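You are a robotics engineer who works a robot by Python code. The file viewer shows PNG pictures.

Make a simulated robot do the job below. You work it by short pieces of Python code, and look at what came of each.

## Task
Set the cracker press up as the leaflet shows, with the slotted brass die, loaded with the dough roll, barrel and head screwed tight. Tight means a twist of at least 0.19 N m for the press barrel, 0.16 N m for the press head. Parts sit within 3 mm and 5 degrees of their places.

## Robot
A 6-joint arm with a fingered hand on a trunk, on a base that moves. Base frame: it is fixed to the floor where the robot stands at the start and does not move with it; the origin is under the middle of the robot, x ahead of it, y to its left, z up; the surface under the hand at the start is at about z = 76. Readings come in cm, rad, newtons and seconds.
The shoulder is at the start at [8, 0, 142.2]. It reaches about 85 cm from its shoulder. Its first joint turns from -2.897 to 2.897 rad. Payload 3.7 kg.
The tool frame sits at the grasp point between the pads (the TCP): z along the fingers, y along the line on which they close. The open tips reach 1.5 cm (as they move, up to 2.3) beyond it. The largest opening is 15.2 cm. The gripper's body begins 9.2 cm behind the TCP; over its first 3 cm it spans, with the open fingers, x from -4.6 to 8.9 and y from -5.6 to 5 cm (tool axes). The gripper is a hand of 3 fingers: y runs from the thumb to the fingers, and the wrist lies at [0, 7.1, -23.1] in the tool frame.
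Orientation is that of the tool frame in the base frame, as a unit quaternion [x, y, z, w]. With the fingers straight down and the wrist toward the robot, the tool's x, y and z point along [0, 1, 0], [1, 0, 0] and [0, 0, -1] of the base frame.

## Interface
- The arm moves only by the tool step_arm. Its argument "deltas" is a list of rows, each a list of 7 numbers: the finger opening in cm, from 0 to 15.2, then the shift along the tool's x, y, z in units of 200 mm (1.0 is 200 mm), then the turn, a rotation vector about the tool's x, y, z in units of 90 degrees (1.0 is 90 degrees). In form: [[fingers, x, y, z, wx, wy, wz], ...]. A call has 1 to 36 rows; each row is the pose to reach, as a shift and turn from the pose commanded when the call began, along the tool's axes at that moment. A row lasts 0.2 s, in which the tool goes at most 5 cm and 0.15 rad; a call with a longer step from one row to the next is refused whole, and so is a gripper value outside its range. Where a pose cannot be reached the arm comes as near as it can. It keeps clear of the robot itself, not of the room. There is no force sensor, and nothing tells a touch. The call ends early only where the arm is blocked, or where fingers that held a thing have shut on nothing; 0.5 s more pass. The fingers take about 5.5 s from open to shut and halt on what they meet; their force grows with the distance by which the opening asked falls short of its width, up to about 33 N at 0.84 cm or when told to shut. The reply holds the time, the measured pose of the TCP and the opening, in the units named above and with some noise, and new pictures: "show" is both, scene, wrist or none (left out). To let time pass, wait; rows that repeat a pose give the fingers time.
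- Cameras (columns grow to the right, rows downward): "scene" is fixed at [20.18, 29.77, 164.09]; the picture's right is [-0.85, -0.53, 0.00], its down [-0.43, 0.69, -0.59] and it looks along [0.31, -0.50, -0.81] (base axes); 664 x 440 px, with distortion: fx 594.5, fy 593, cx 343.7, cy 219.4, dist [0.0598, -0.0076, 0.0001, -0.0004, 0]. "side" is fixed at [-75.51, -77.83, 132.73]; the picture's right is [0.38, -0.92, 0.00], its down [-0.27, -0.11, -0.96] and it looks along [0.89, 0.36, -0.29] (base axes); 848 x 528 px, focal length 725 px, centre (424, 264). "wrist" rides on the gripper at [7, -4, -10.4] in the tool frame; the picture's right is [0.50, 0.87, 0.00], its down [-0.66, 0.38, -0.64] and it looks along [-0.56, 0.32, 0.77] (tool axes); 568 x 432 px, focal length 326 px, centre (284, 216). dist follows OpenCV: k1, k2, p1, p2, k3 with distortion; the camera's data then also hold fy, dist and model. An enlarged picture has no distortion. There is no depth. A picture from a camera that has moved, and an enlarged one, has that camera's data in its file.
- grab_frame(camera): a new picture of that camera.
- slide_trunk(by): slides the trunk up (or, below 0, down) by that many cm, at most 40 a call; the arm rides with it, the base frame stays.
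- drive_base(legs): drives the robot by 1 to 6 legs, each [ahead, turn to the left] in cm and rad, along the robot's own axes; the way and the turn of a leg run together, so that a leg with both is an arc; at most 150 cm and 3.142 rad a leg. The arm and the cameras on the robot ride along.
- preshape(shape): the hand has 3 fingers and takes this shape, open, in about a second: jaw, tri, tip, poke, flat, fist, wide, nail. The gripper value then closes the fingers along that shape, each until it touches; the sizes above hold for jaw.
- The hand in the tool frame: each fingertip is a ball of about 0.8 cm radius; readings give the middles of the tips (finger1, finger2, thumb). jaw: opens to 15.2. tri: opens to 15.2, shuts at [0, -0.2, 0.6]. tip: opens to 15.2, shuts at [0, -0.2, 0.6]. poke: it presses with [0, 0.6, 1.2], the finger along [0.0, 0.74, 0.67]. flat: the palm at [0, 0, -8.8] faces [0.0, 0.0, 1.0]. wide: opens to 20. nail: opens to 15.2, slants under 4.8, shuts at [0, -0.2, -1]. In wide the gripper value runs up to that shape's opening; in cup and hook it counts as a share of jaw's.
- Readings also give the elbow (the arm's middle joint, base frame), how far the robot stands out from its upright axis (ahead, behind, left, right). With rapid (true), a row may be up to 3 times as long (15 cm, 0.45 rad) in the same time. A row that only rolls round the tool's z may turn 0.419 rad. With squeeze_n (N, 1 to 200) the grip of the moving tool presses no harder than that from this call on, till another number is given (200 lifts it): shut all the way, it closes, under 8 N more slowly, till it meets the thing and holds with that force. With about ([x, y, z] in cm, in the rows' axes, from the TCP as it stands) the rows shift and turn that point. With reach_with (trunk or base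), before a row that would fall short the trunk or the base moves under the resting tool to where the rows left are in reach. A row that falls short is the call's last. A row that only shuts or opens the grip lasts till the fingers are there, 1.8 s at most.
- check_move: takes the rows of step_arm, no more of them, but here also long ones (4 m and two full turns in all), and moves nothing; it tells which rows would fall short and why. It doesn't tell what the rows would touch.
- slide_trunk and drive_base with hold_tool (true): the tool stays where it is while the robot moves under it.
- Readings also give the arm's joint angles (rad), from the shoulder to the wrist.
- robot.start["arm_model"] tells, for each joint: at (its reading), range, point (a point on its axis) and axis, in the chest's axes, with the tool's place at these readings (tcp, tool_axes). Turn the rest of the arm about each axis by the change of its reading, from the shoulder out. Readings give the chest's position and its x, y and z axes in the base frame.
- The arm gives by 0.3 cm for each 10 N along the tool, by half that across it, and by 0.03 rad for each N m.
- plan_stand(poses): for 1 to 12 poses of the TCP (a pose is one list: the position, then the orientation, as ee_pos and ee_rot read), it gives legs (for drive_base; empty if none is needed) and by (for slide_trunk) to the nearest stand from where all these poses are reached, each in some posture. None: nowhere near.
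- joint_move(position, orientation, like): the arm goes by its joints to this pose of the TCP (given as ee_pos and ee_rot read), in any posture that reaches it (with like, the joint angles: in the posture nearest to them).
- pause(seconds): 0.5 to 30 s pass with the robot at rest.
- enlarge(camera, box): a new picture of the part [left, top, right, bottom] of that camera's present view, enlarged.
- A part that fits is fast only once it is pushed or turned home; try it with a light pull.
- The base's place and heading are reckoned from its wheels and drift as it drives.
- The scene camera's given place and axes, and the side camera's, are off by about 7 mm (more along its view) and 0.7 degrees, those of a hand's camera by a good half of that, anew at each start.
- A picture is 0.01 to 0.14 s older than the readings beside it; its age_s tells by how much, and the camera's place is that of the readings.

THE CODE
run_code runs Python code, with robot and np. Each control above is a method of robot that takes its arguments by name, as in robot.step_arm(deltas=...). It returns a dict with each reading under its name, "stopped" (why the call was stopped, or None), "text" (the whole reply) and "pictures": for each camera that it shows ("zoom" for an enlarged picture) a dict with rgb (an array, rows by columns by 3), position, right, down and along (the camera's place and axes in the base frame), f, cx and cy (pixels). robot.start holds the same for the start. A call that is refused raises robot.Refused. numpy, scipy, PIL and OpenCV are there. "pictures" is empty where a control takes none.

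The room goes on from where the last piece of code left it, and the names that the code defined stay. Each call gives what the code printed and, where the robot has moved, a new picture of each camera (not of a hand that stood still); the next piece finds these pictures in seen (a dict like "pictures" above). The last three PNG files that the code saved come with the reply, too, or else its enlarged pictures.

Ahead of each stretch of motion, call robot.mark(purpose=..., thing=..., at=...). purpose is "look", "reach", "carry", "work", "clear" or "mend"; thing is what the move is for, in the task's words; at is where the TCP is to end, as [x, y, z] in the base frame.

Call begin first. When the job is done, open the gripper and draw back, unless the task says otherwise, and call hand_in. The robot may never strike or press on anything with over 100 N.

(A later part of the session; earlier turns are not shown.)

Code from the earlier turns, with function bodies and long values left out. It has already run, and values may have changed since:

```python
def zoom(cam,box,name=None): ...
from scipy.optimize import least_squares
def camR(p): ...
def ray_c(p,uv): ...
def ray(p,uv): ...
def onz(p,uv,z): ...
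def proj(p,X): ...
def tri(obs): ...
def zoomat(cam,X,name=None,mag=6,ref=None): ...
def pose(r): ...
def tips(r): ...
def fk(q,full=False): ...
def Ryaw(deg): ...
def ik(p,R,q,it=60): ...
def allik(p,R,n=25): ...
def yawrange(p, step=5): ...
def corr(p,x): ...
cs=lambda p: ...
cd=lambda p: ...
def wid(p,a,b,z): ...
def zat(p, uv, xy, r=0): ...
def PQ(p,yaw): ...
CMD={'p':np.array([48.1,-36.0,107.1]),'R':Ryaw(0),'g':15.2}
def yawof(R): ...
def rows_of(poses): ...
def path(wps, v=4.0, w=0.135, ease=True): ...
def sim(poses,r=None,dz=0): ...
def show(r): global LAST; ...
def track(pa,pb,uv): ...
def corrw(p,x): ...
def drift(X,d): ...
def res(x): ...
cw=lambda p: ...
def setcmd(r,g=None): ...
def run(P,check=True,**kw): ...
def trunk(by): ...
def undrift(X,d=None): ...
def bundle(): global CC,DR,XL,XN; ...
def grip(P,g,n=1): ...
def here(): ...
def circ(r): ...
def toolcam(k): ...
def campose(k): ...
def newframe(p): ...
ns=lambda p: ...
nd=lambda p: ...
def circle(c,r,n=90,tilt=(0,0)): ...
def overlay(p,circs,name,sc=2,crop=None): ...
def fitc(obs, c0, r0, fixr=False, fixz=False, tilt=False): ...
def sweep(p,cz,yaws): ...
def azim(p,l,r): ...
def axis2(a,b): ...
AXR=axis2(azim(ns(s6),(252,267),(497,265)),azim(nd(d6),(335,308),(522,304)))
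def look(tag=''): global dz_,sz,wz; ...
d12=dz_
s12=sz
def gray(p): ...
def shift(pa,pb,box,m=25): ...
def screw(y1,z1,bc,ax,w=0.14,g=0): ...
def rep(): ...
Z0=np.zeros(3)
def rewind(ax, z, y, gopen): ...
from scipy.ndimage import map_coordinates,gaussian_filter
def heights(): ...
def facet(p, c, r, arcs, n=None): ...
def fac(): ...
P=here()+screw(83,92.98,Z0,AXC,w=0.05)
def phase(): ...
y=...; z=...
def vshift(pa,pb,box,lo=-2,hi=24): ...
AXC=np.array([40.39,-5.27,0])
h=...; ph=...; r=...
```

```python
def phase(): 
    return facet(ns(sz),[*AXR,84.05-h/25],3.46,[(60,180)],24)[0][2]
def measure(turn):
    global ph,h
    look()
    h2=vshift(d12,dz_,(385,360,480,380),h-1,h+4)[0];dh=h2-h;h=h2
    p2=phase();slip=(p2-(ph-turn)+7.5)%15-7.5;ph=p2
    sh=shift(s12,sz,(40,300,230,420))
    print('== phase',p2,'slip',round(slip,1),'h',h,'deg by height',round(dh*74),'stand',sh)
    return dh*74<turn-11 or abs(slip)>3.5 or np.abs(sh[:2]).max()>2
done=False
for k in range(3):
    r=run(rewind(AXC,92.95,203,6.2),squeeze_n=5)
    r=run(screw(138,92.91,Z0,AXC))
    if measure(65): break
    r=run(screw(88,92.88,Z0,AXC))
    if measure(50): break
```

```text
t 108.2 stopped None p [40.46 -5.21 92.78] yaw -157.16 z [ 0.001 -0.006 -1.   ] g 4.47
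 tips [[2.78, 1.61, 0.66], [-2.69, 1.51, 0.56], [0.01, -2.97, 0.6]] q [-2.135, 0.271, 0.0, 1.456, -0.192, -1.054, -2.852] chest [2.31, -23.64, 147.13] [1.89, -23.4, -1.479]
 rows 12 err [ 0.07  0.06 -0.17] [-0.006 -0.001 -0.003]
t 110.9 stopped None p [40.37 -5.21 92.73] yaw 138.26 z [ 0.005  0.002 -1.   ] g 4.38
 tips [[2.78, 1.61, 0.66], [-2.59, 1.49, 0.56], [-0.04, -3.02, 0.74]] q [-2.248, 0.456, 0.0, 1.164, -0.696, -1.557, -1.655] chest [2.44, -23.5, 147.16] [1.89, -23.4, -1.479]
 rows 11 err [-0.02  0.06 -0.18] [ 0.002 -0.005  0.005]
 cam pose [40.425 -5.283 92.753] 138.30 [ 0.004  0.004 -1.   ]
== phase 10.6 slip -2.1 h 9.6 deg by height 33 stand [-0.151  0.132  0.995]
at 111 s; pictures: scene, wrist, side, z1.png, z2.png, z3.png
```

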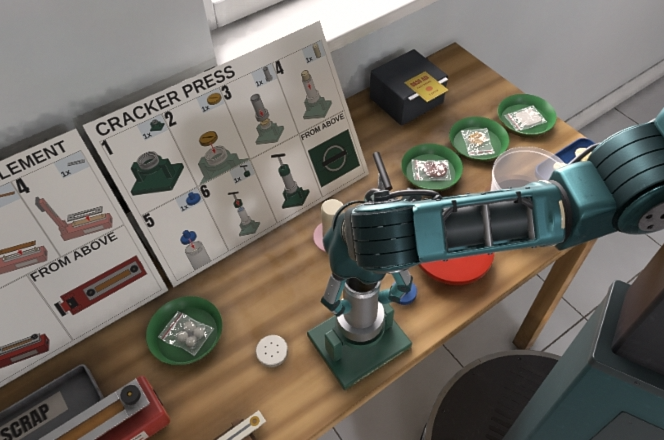

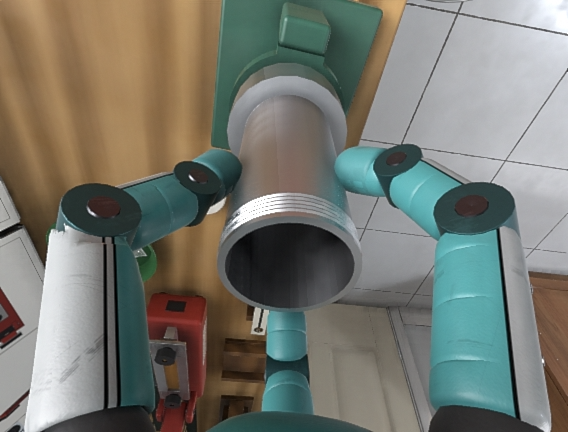

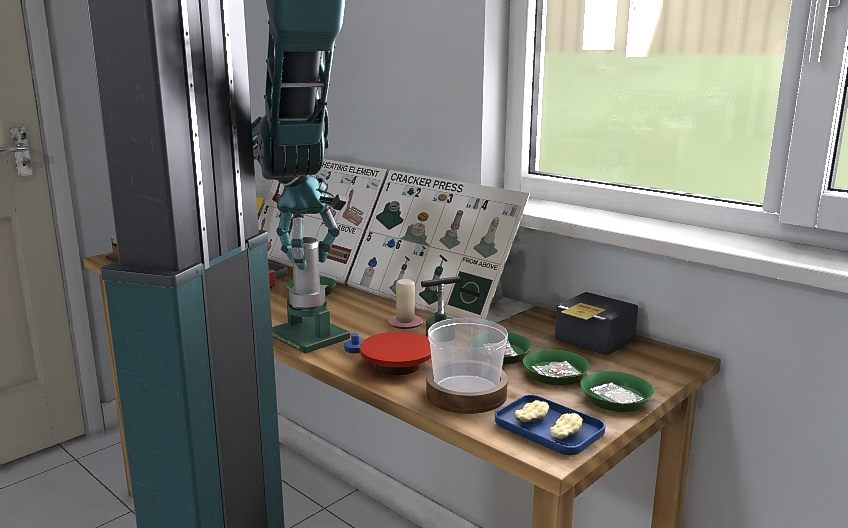

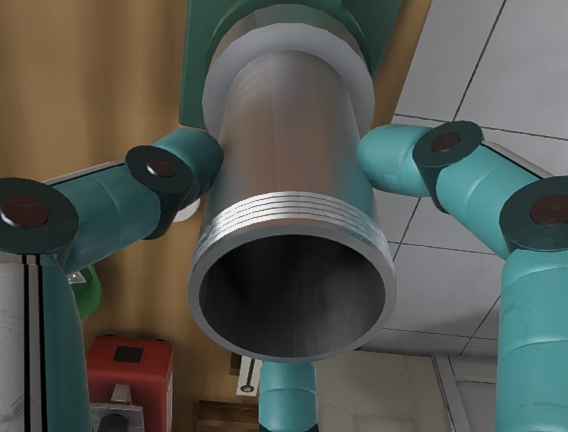

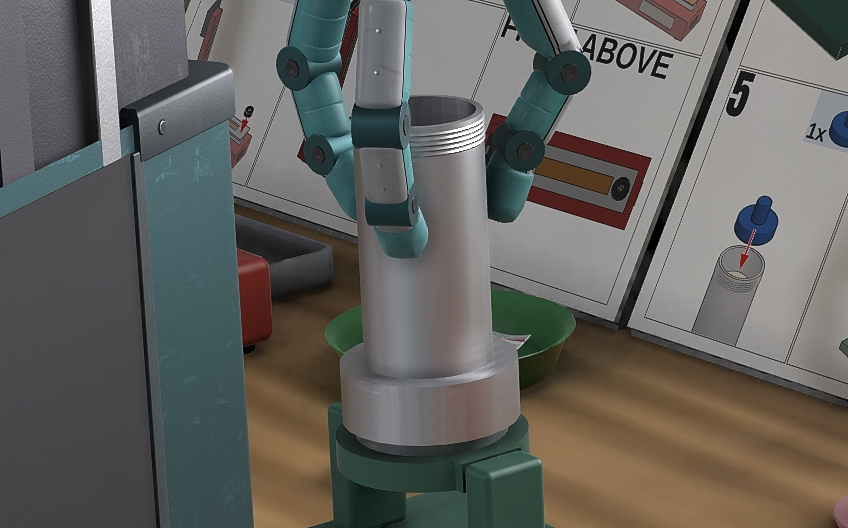

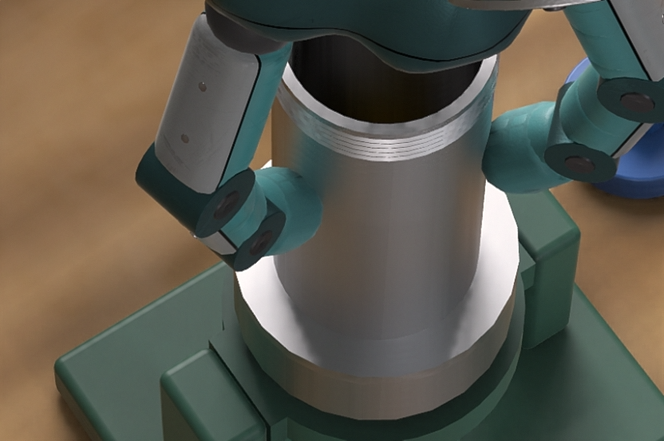

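```python
r=run(here()+screw(126,92.91,Z0,AXC,w=0.05),squeeze_n=15);circ(r)
measure(12)
```

```text
t 113.0 stopped None p [40.38 -5.21 92.68] yaw 126.83 z [ 0.009 -0.001 -1.   ] g 4.42
 tips [[2.71, 1.47, 0.45], [-2.58, 1.48, 0.63], [0.01, -2.92, 0.56]] q [-2.25, 0.51, 0.0, 1.068, -0.7, -1.655, -1.473] chest [2.45, -23.52, 147.16] [1.9, -23.4, -1.479]
 rows 8 err [-0.01  0.06 -0.23] [-0.001 -0.009  0.015]
 tip circle centre (tool) [0.062 0.073 0.547] r 2.99 base [40.291 -5.19  92.132]
 cam pose [40.389 -5.248 92.748] 126.83 [ 0.008 -0.    -1.   ]
== phase 2.5 slip 3.9 h 9.75 deg by height 11 stand [-0.148  0.131  0.995]
at 113 s; pictures: scene, wrist, side, z1.png, z2.png, z3.png
```

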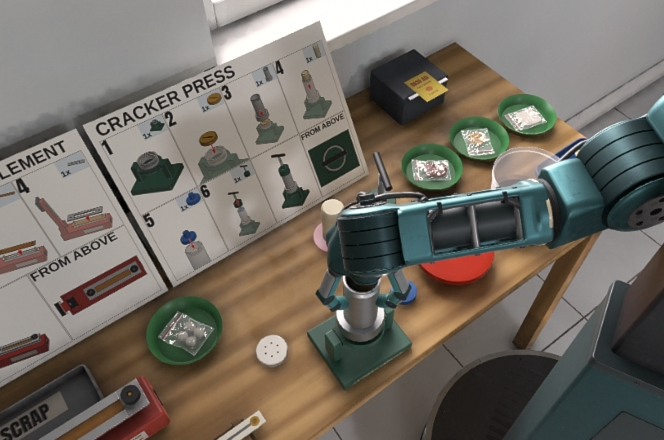

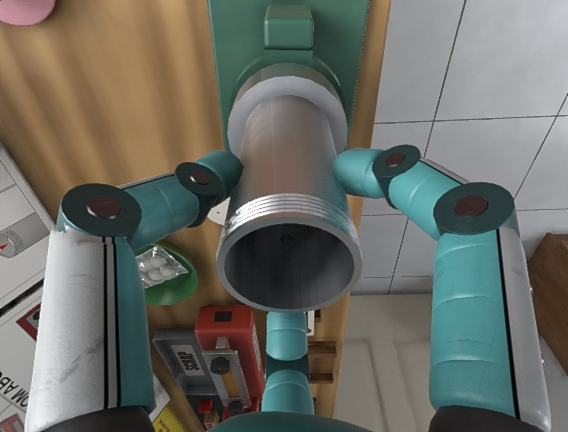

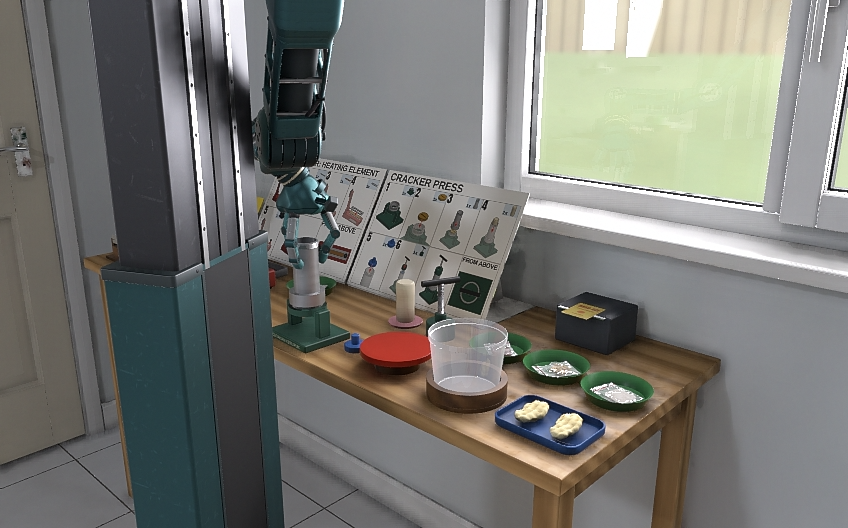

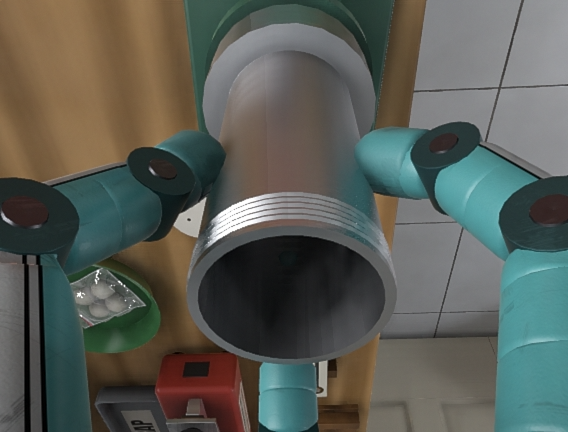

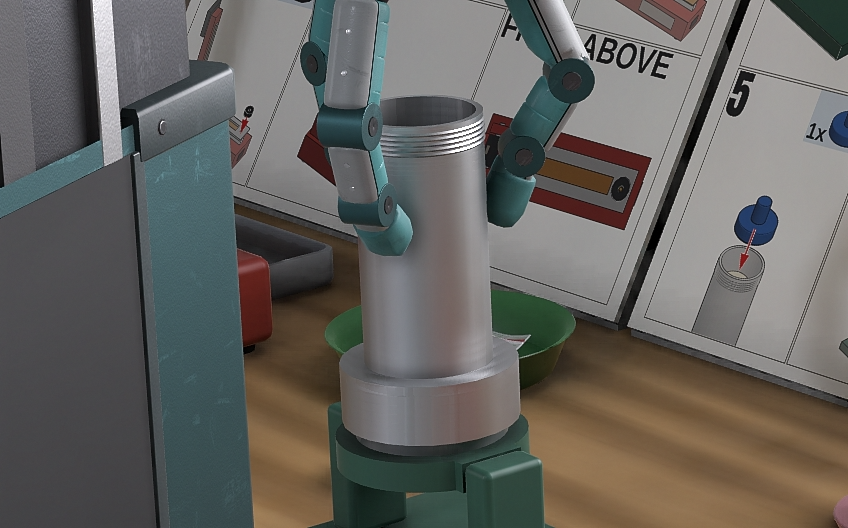

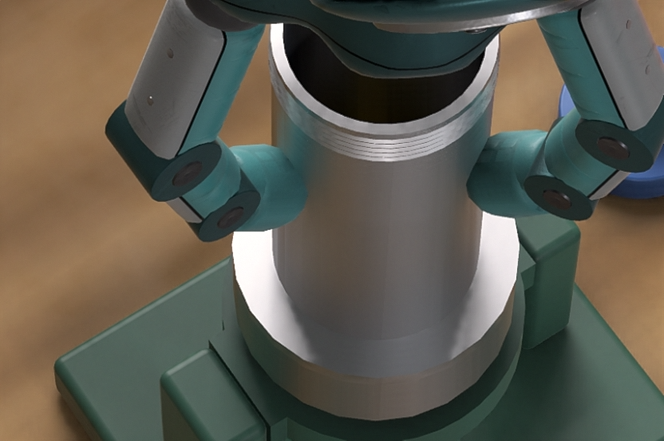

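```python
wT=wz
robot.mark(purpose='clear',thing='press barrel',at=[40.6,-5.5,99])
r=run(grip(here(),6.5)[1:])
measure(0);dBT,sBT=dz_,sz
robot.mark(purpose='reach',thing='dough roll',at=[54.87,-20.0,85.1])
p=CMD['p']
r=run(path([(p[0]+.1,p[1]-.1,98.6,138,6.5),(46,-11,99.6,152,6.5),(54.85,-20.0,94.7,165,6.3)],v=3.5));R20=r
w20=zoom('wrist',[164,20,404,202],'z1.png')
dB=zoomat('side',[40.4,-5.3,90.5],'z2.png',5)
sB=zoomat('scene',[40.4,-5.2,92],'z3.png',5)
print(campose(w20)[0],proj(cw(w20),XN['dough']))
```

```text
t 114.3 stopped None p [40.32 -5.1  92.77] yaw 126.25 z [ 0.006 -0.    -1.   ] g 6.58
 tips [[3.57, 2.01, 0.58], [-3.51, 1.99, 0.62], [-0.04, -4.17, 0.59]] q [-2.25, 0.515, 0.0, 1.063, -0.698, -1.66, -1.466] chest [2.21, -23.56, 147.2] [1.89, -23.4, -1.479]
 rows 1 err [-0.07  0.17 -0.14] [-0.    -0.006  0.004]
 cam pose [40.375 -5.264 92.806] 126.18 [ 0.005  0.001 -1.   ]
== phase 2.6 slip 0.1 h 9.8 deg by height 4 stand [-0.154  0.13   0.994]
t 116.9 stopped None p [ 54.98 -19.83  94.56] yaw 165.05 z [-0.002  0.003 -1.   ] g 6.39
 tips [[3.41, 2.05, 0.62], [-3.51, 1.99, 0.62], [0.0, -4.03, 0.54]] q [-1.768, 0.548, 0.0, 1.075, -0.394, -1.04, -2.492] chest [2.24, -23.56, 147.2] [1.89, -23.4, -1.479]
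 rows 11 err [ 0.13  0.17 -0.14] [0.003 0.002 0.001]
[ 54.872 -19.905  94.717] [288.385 226.637]
at 117 s; pictures: scene, wrist, side, z1.png, z2.png, z3.png
```

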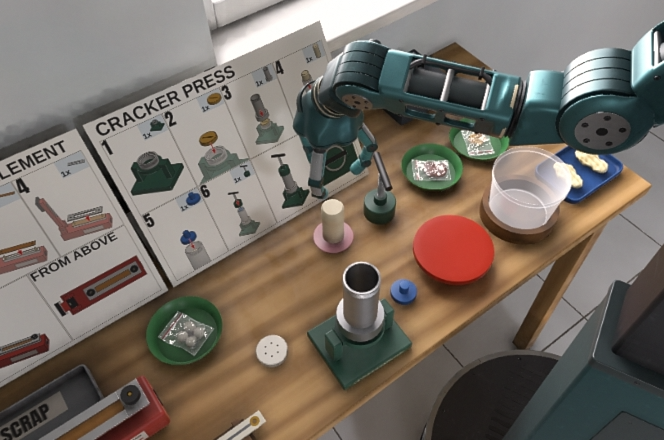

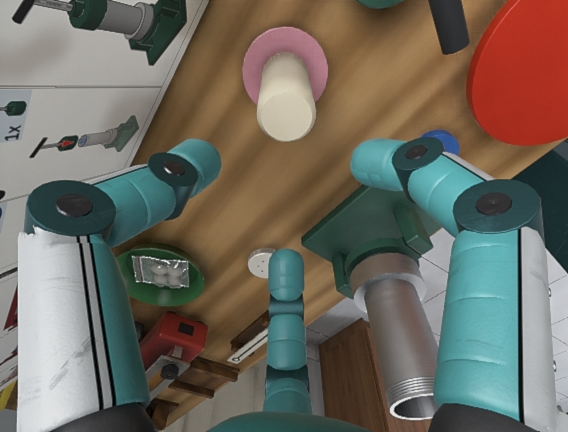

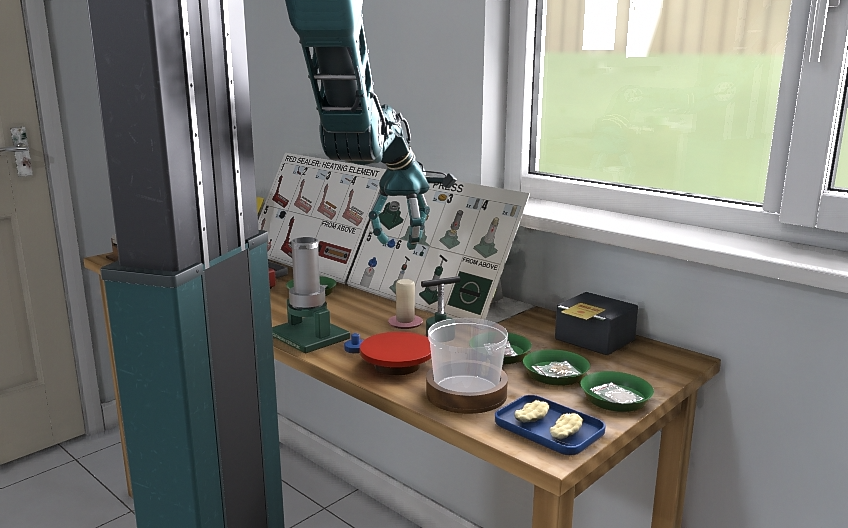

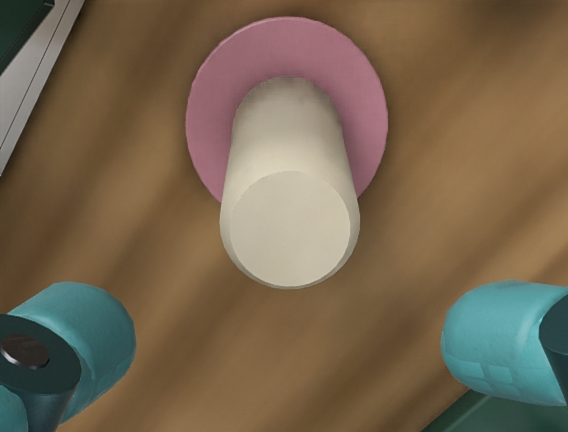

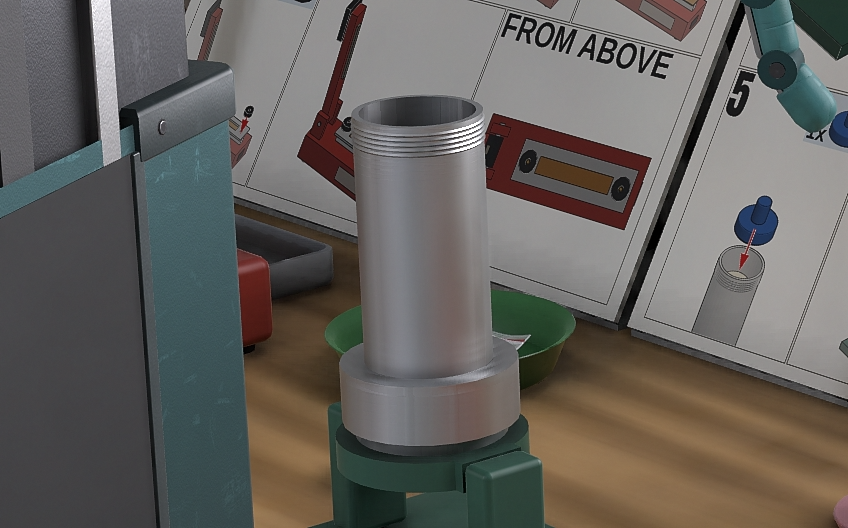

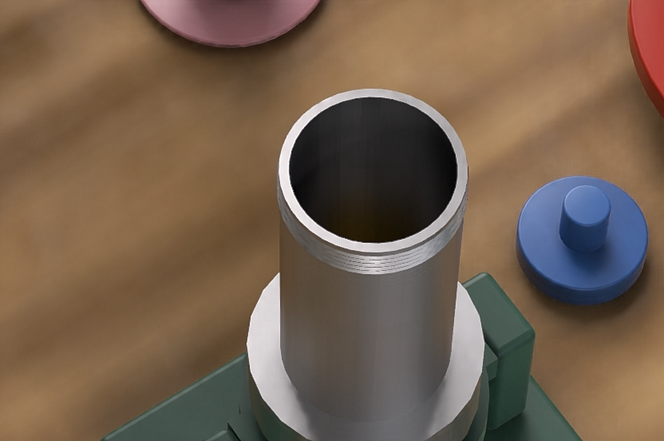

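```python
xb=fitc([(ns(sB),[(289,169),(458,170),(373,97),(373,243)]),(nd(dB),[(358,112),(478,110),(418,97),(418,127)])],[*AXR,96.1],2.25);ZB=xb[2]
print('dough',onz(cw(w20),(290.5,230.5),85.28))
r=trunk(-9.7)
r=run(grip(here(),0)[1:],squeeze_n=5);cdg=circ(r);R21=r
w21=zoom('wrist',[164,70,404,252],'z1.png')
d21=zoomat('side',[54.9,-20,82],'z2.png')
print(campose(w21)[0])
```

```text
fit [40.484 -5.388 96.2    2.255  0.     0.   ] rms 0.71
dough [ 54.838 -19.964  85.28 ]
t 118.6 stopped None p [ 54.86 -19.74  85.01] yaw 165.05 z [ 0.001  0.006 -1.   ] g 6.4
 tips [[3.41, 2.05, 0.62], [-3.51, 1.99, 0.62], [0.0, -4.03, 0.54]] q [-1.768, 0.546, 0.0, 1.077, -0.396, -1.037, -2.491] chest [2.26, -23.58, 137.59] [1.9, -23.4, -1.479]
 err [0.01 0.26 0.01]
t 120.5 stopped None p [ 54.89 -19.71  84.97] yaw 165.05 z [ 0.     0.003 -1.   ] g 3.45
 tips [[2.46, 1.34, 0.55], [-2.08, 1.22, 0.6], [-0.02, -2.56, 0.6]] q [-1.768, 0.546, 0.0, 1.073, -0.396, -1.035, -2.489] chest [2.28, -23.58, 137.59] [1.9, -23.4, -1.479]
 rows 1 err [ 0.04  0.29 -0.03] [ 0.003 -0.     0.001]
 tip circle centre (tool) [0.223 0.024 0.583] r 2.60 base [ 54.81  -19.918  84.386]
[ 54.794 -19.928  84.807]
at 120 s; pictures: scene, wrist, side, z1.png, z2.png
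```

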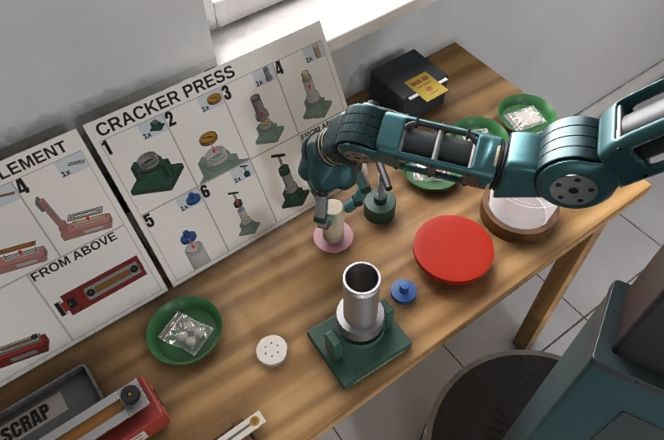

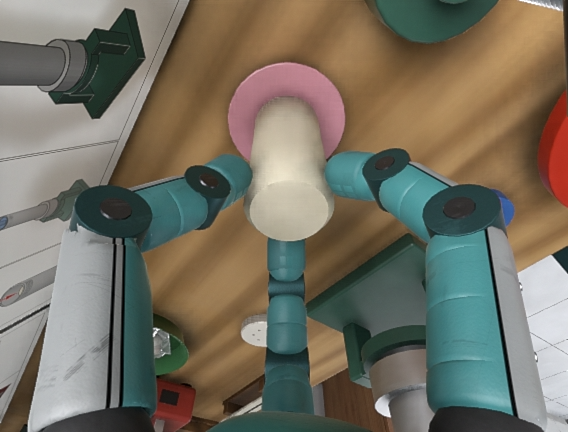

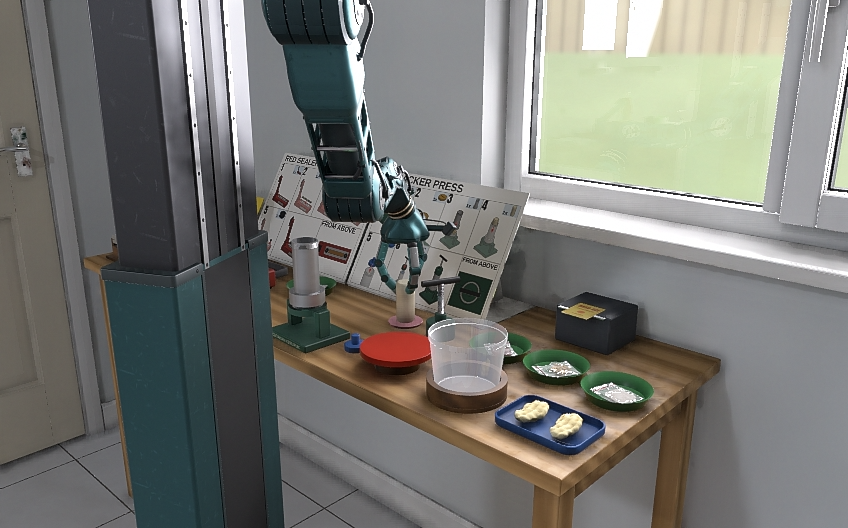

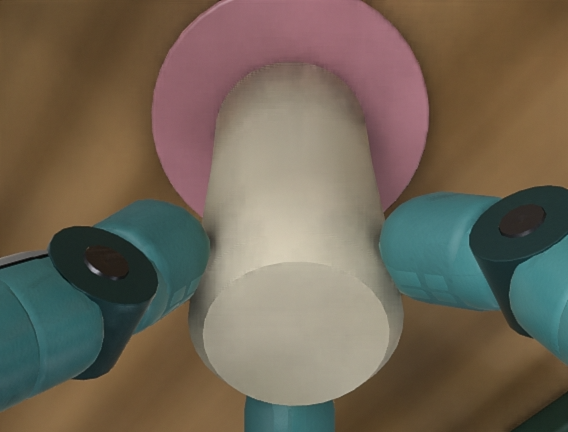

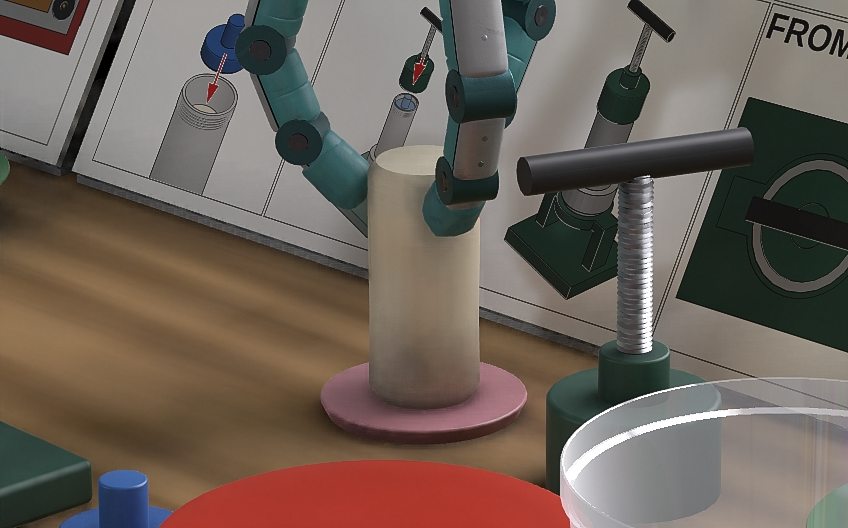

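```python
AXC=np.array([40.41,-5.31,0])
t=AXC-Ryaw(175)@np.array([0.17,0.02,0])
robot.mark(purpose='carry',thing='dough roll',at=[float(t[0]),float(t[1]),97.7])
p=CMD['p']
P=path([(p[0]-.2,p[1]+.2,90,165,0),(50.5,-15.5,102.5,168,0),(44,-8.7,106.2,173,0),(t[0],t[1],105.2,175,0)],v=3.2)
print(sim(P)[-4:])
r=run(P);circ(r);R22=r
w22=zoom('wrist',[164,70,404,252]);print(shift(w21,w22,(215,255,380,400)))
w22b=zoom('wrist',[184,40,384,192],'z1.png')
d22=zoomat('side',[40.4,-5.3,95],'z2.png')
s22=zoomat('scene',[40.4,-5.2,98],'z3.png')
print(campose(w22)[0])
```

```text
[[-2.067  0.599  1.847 -0.456 -1.852 -2.687  1.   ]
 [-2.138  0.583  1.873 -0.486 -1.875 -2.663  1.   ]
 [-2.185  0.568  1.88  -0.504 -1.878 -2.64   1.   ]
 [-2.205  0.56   1.881 -0.512 -1.876 -2.627  1.   ]]
t 123.5 stopped None p [ 40.42  -4.88 105.11] yaw 175.06 z [ 0.003 -0.003 -1.   ] g 3.46
 tips [[2.46, 1.34, 0.55], [-2.08, 1.22, 0.6], [-0.02, -2.56, 0.6]] q [-2.213, 0.559, 0.0, 1.878, -0.518, -1.873, -2.625] chest [2.29, -23.57, 137.59] [1.9, -23.4, -1.479]
 rows 13 err [-0.025  0.262 -0.09 ] [-0.003 -0.003  0.001]
 tip circle centre (tool) [0.223 0.024 0.583] r 2.60 base [ 40.379  -5.102 104.527]
[-0.352 -0.246  0.818]
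[ 40.369  -4.976 105.14 ]
at 124 s; pictures: scene, wrist, side, z1.png, z2.png, z3.png
```

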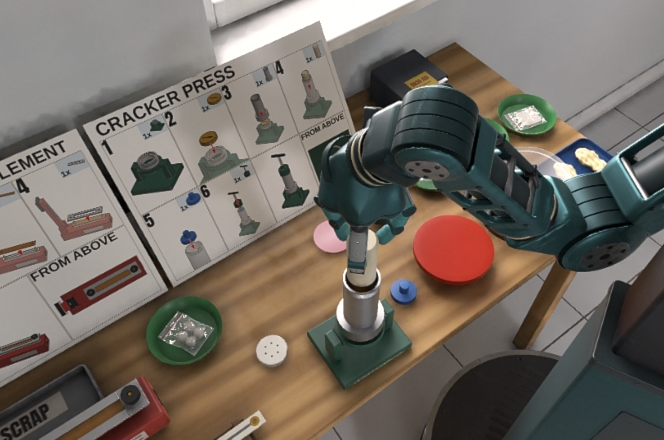

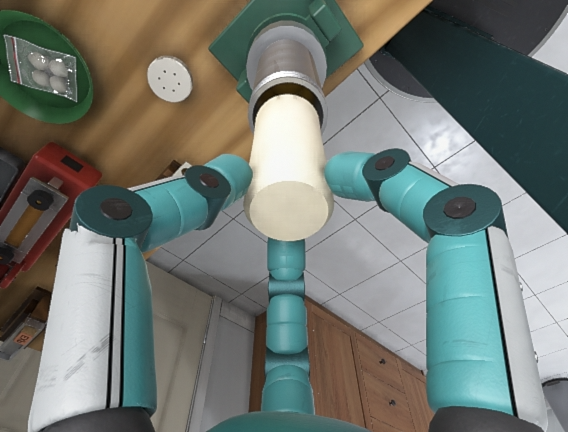

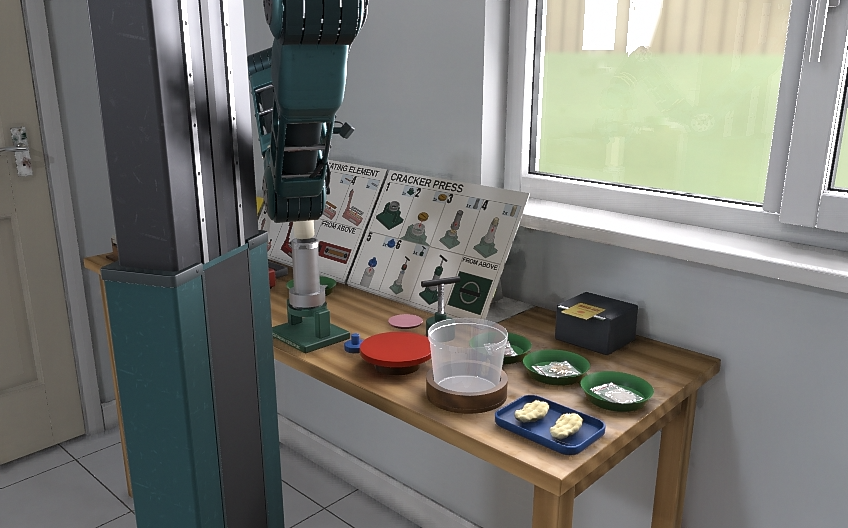

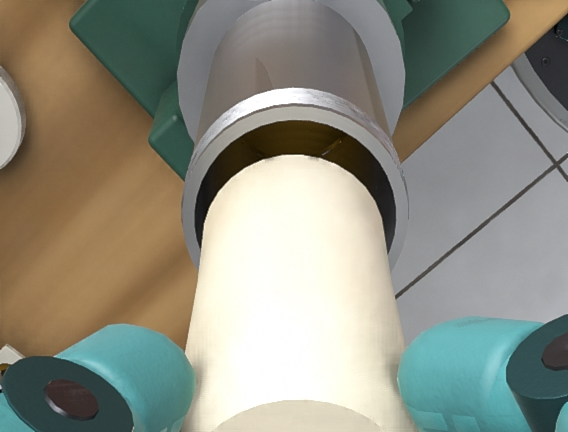

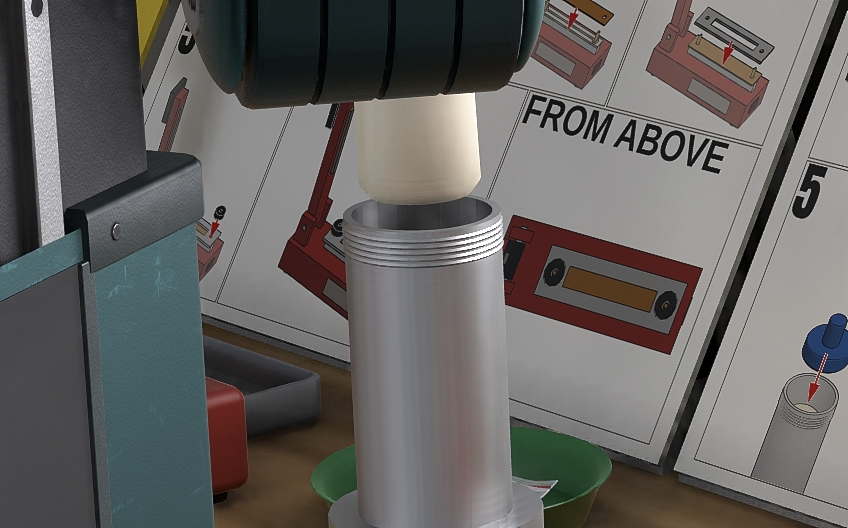

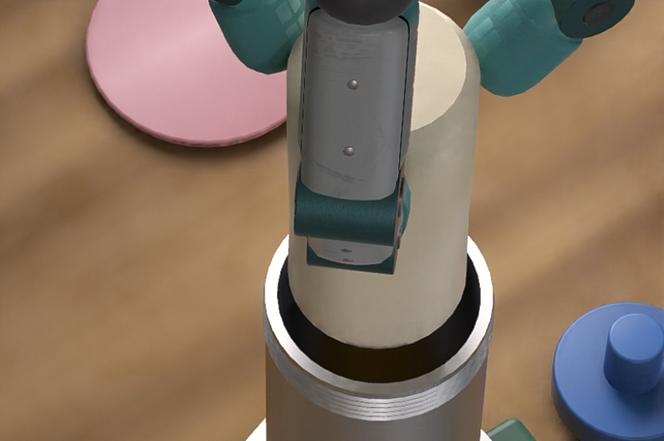

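```python
t=CMD['p']+[0.0,-0.06,0];t[2]=97.85
r=run(path([(*t,175,0)],v=1.5));circ(r)
w23=zoom('wrist',[164,70,404,252]);sh=shift(w22,w23,(215,255,380,400));print(sh)
if np.abs(sh[:2]).max()<12:
    robot.mark(purpose='clear',thing='dough roll',at=t.tolist())
    r=run(grip(here(),4.8)[1:])
w24=zoom('wrist',[164,70,404,252],'z1.png')
d24=zoomat('side',[40.4,-5.3,95],'z2.png')
s24=zoomat('scene',[40.4,-5.2,96],'z3.png')
print(campose(w24)[0])
```

```text
t 125.3 stopped None p [40.47 -5.03 97.61] yaw 175.06 z [ 0.001 -0.001 -1.   ] g 3.46
 tips [[2.46, 1.34, 0.55], [-2.08, 1.22, 0.6], [-0.02, -2.56, 0.6]] q [-2.206, 0.435, 0.0, 1.77, -0.49, -1.669, -2.513] chest [2.29, -23.58, 137.59] [1.9, -23.4, -1.479]
 rows 7 err [ 0.025  0.172 -0.24 ] [-0.001 -0.001  0.001]
 tip circle centre (tool) [0.223 0.024 0.583] r 2.60 base [40.428 -5.251 97.027]
[ 0.008 -0.037  0.986]
t 126.5 stopped None p [40.54 -5.03 97.87] yaw 175.06 z [ 0.003 -0.003 -1.   ] g 4.63
 tips [[2.77, 1.63, 0.59], [-2.74, 1.65, 0.58], [0.05, -3.2, 0.56]] q [-2.206, 0.436, 0.0, 1.772, -0.49, -1.67, -2.515] chest [2.27, -23.58, 137.59] [1.9, -23.4, -1.479]
 rows 1 err [0.095 0.172 0.02 ] [-0.003 -0.003  0.001]
[40.478 -5.238 97.743]
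at 127 s; pictures: scene, wrist, side, z1.png, z2.png, z3.png
```

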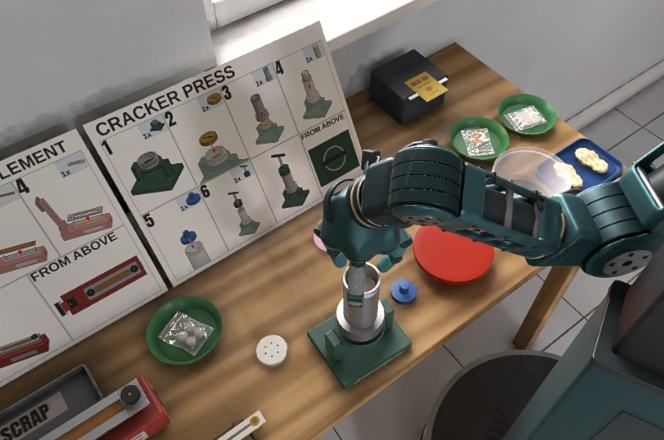

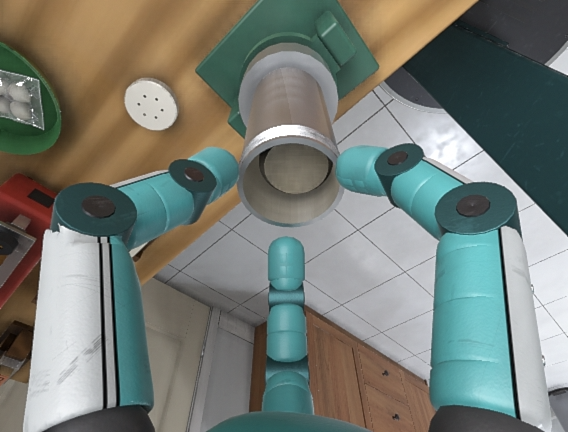

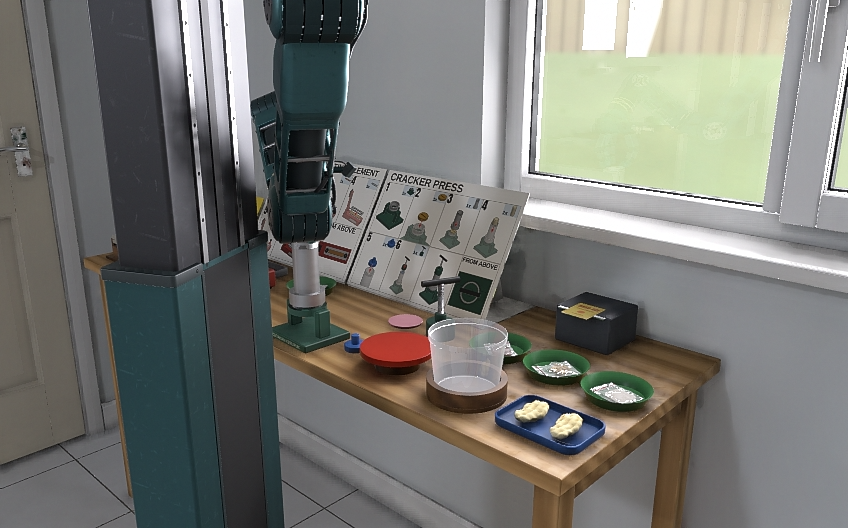

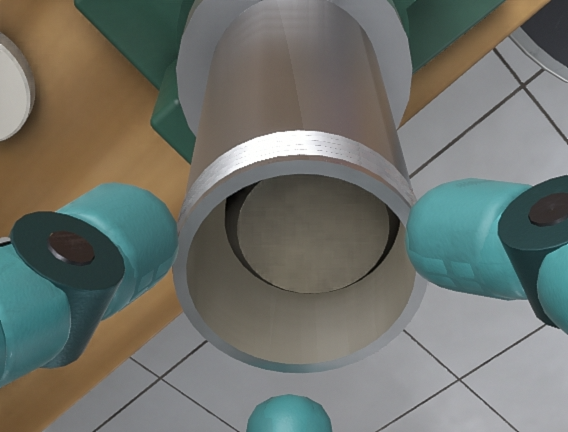

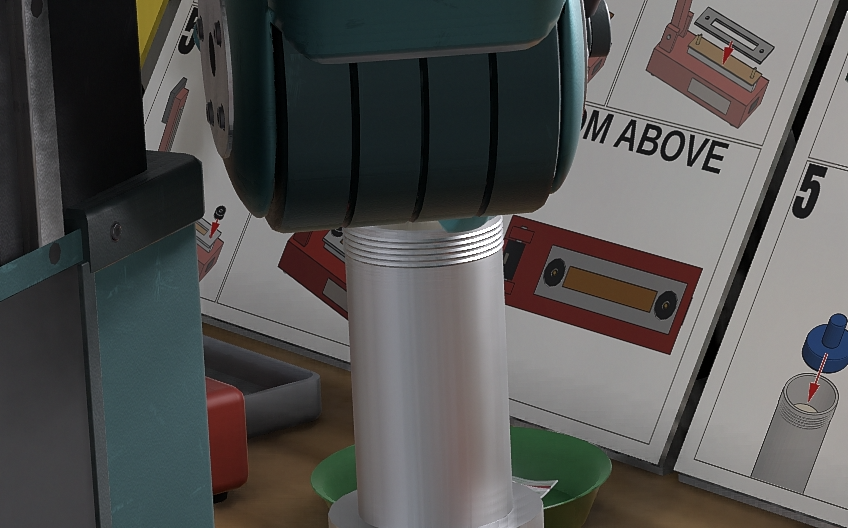

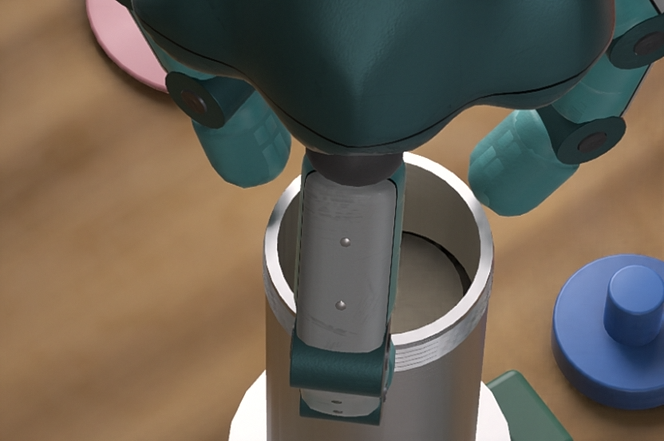

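```python
fitc([(cw(w24),[(237,230),(390,215),(313,293),(260,276),(370,268)]),(ns(s24),[(403,236),(440,252),(464,292)])],[*AXR,94],1.6,fixr=True)
print('dough top D',wid(cw(w20),(231,229),(350,229),85.28))
sL=zoom('scene',[365,205,525,325],'z1.png')
dL=zoom('side',[310,300,451,388],'z2.png')
print(sL['f'],dL['f'])
```

```text
fit [40.056 -5.404 94.318  1.6    0.    -0.   ] rms 1.26
dough top D 3.26
2180.7 4352.0
at 127 s; pictures: z1.png, z2.png
```

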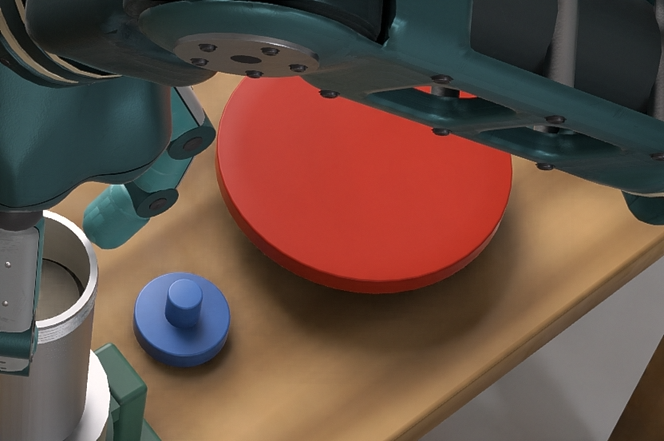

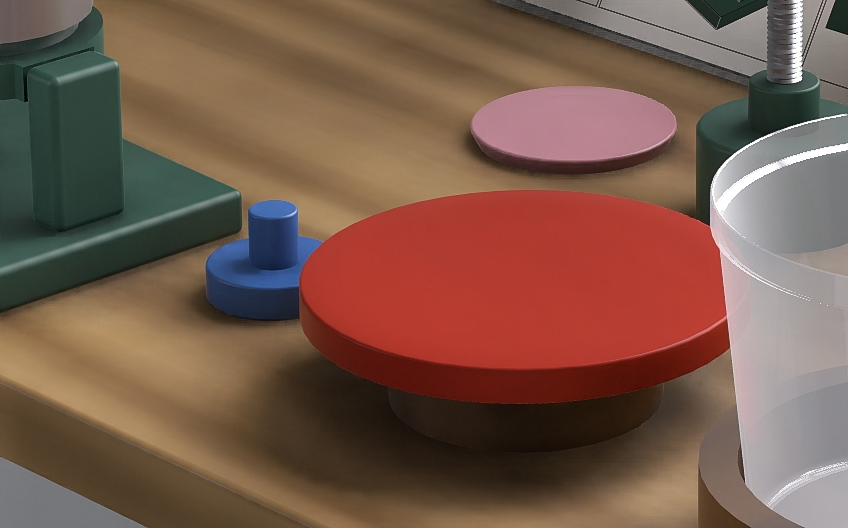

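```python
xl=fitc([(ns(sL),[(217,150),(512,165),(375,279),(250,231),(470,247),(232,90)]),(nd(dL),[(300,285),(530,190),(520,369),(380,350),(680,341),(370,216),(670,208)])],[36,-28,80],6.5)
PI=XN['piston'];v=xl[:2]-PI[:2];print('lid dir',np.degrees(np.arctan2(v[1],v[0]))%360,'gap',np.linalg.norm(v)-xl[3])
print('post corners',onz(nd(dL),[(57,232),(123,211),(34,220)],77.55)-PI)
w25=zoom('wrist',[222,130,362,236],'z1.png')
s25=zoomat('scene',[40.4,-5.2,96])
overlay(cw(w25),[circle([40.484,-5.388,96.2],2.25),circle([40.484,-5.388,94.2],1.63),circle([40.484,-5.388,93.9],1.93)],'z2.png',2)
overlay(ns(s25),[circle([40.484,-5.388,96.2],2.25),circle([40.484,-5.388,94.2],1.63),circle([40.484,-5.388,93.9],1.93)],'z3.png',3,[230,120,530,400])
```

```text
fit [ 35.248 -27.197  79.954   6.791  -0.      0.   ] rms 1.63
lid dir 251.4908132394932 gap 4.2611140123158995
post corners [[-1.217  7.29  -1.554]
 [ 1.156  6.192 -1.554]
 [-0.633  8.492 -1.554]]
at 127 s; pictures: z1.png, z2.png, z3.png
```

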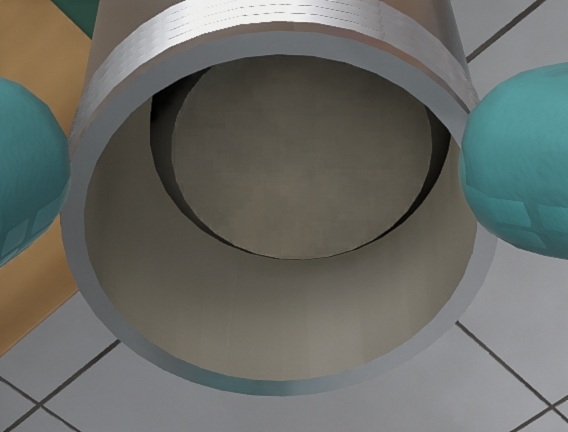

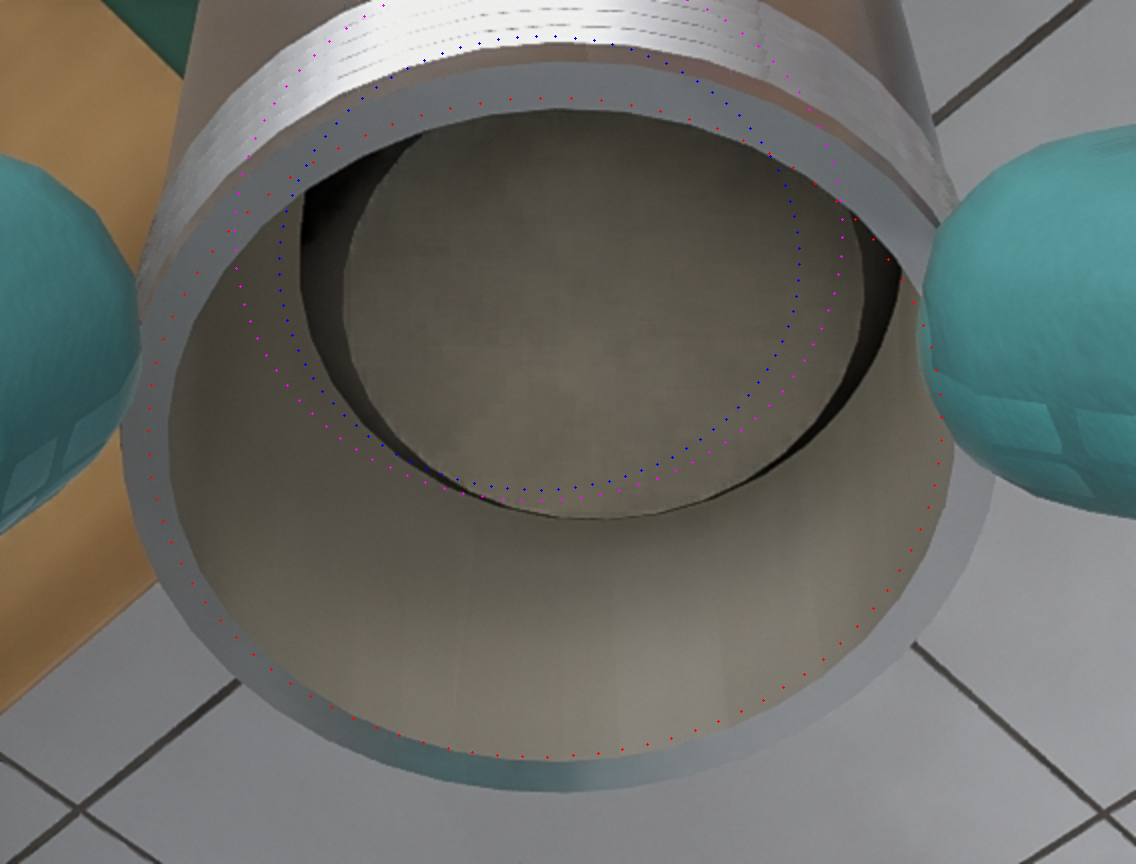

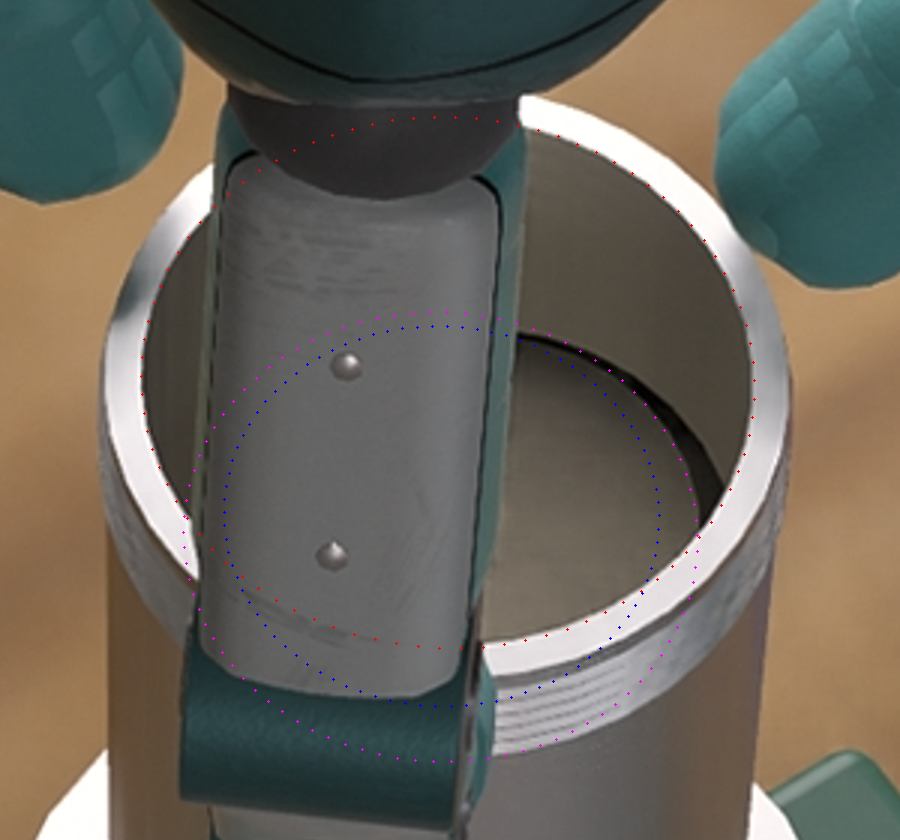

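```python
def avgzoom(cam,box,n=4):
    ps=[zoom(cam,box) for i in range(n)];p=dict(ps[0]);p['rgb']=np.mean([k['rgb'] for k in ps],0).round().astype(np.uint8);return p
def edges(p,c,r,arcs,w=5,step=4,sign=0):
    G=gaussian_filter(gray(p),.8);out=[]
    for a,b_ in arcs:
        for t in np.radians(np.arange(a,b_,step)):
            e=np.array([np.cos(t),np.sin(t),0]);tt=np.array([-e[1],e[0],0]);u=proj(p,c+r*e);v=proj(p,c+r*e+.01*tt)-u;n=np.array([v[1],-v[0]])/np.linalg.norm(v)
            if (proj(p,c+1.01*r*e)-u)@n<0:n=-n
            s=np.arange(-w,w+.01,.1);U=u+s[:,None]*n;g=np.gradient(gaussian_filter(map_coordinates(G,[U[:,1],U[:,0]],order=1),4))
            g=np.abs(g) if sign==0 else g*sign;i=g.argmax()
            if 3<i<len(s)-4: out.append(U[i])
    return np.array(out)
def fitr(obs,c0,r0,fixr=False,fixz=False):
    def f(x):
        e=[]
        for p,uv in obs:
            X=onz(p,uv,x[2]);e+=list((np.linalg.norm(X[:,:2]-x[:2],axis=1)-x[3])*p['f']/np.linalg.norm(p['position']-x[:3]))
        return np.r_[e,(x[3]-r0)*(1e3 if fixr else .01),(x[2]-c0[2])*(1e3 if fixz else .01)]
    s=least_squares(f,np.r_[c0,r0]);s=least_squares(f,s.x,loss='soft_l1',f_scale=.5);print('  ',s.x,'med %.2f'%np.median(np.abs(s.fun)),len(s.fun));return s.x
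print('dough top face radius')
x1=fitr([(cw(w20),[(231,229),(350,229),(290,171),(290,287)])],np.array([54.85,-19.96,85.28]),1.63,fixz=True)
x1=fitr([(cw(w20),edges(cw(w20),x1[:3],x1[3],[(0,360)],3))],x1[:3],x1[3],fixz=True)
x2=fitr([(cw(w21),[(204,335),(389,330),(297,262),(297,404)])],np.array([54.85,-19.96,85.28]),1.63,fixz=True)
x2=fitr([(cw(w21),edges(cw(w21),x2[:3],x2[3],[(0,360)],3))],x2[:3],x2[3],fixz=True)
print('outer',wid(cw(w20),(220,222),(360,222),84.95),wid(cw(w21),(189,317),(403,314),84.95))
w25=avgzoom('wrist',[222,130,362,236]);s25=zoomat('scene',[40.4,-5.2,96])
print('rim');c0=np.array([40.484,-5.388,96.2])
xw=fitr([(cw(w25),[(84,215),(477,212),(282,54),(282,381)])],c0,2.25,fixz=True)
xw=fitr([(cw(w25),edges(cw(w25),xw[:3],xw[3],[(10,180),(250,350)],3))],xw[:3],xw[3],fixz=True)
xs=fitr([(ns(sB),edges(ns(sB),c0,2.25,[(0,360)],3))],c0,2.25,fixz=True)
pw=cw(w25);pw['position']=pw['position']+np.r_[xs[:2]-xw[:2],0]
print('dough')
xd=fitr([(pw,[(172,150),(432,148),(300,258),(210,228),(390,227)])],np.array([40.2,-5.4,94.2]),x1[3],fixr=True)
Ew=edges(pw,xd[:3],xd[3],[(-15,80),(135,215)],3,sign=-1);Es=edges(ns(s25),xd[:3],xd[3],[(215,285)],4,sign=-1)
for fz,fr,z0 in((False,True,94.2),(False,False,94.2),(True,False,94.2)):
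    xx=fitr([(pw,Ew),(ns(s25),Es)],np.r_[xd[:2],z0],x1[3],fixr=fr,fixz=fz);print('   offset',xx[:2]-xs[:2],np.linalg.norm(xx[:2]-xs[:2]))
overlay(pw,[circle(xs[:3],xs[3]),circle(xx[:3],xx[3]),circle(xx[:3]-[0,0,.33],1.93),circle([*xs[:2],xx[2]-.33],2.25)],'z1.png',2)
```

```text
dough top face radius
   [ 54.827 -19.924  85.28    1.644] med 0.43 6
   [ 54.857 -19.94   85.28    1.649] med 0.15 92
   [ 54.821 -20.141  85.28    1.605] med 0.34 6
   [ 54.831 -20.128  85.28    1.623] med 0.17 92
outer 3.87 3.76
rim
   [40.38  -5.381 96.2    2.238] med 0.33 6
   [40.386 -5.387 96.2    2.234] med 0.17 70
   [40.518 -5.402 96.2    2.238] med 0.09 92
dough
   [40.143 -5.36  94.149  1.649] med 0.11 7
   [40.166 -5.385 94.206  1.649] med 0.31 63
   offset [-0.353  0.017] 0.35308453205072726
   [40.175 -5.401 94.239  1.644] med 0.27 63
   offset [-0.343  0.001] 0.3429490114114075
   [40.164 -5.381 94.2    1.649] med 0.27 63
   offset [-0.355  0.021] 0.3551771623634798
at 127 s; pictures: z1.png
```

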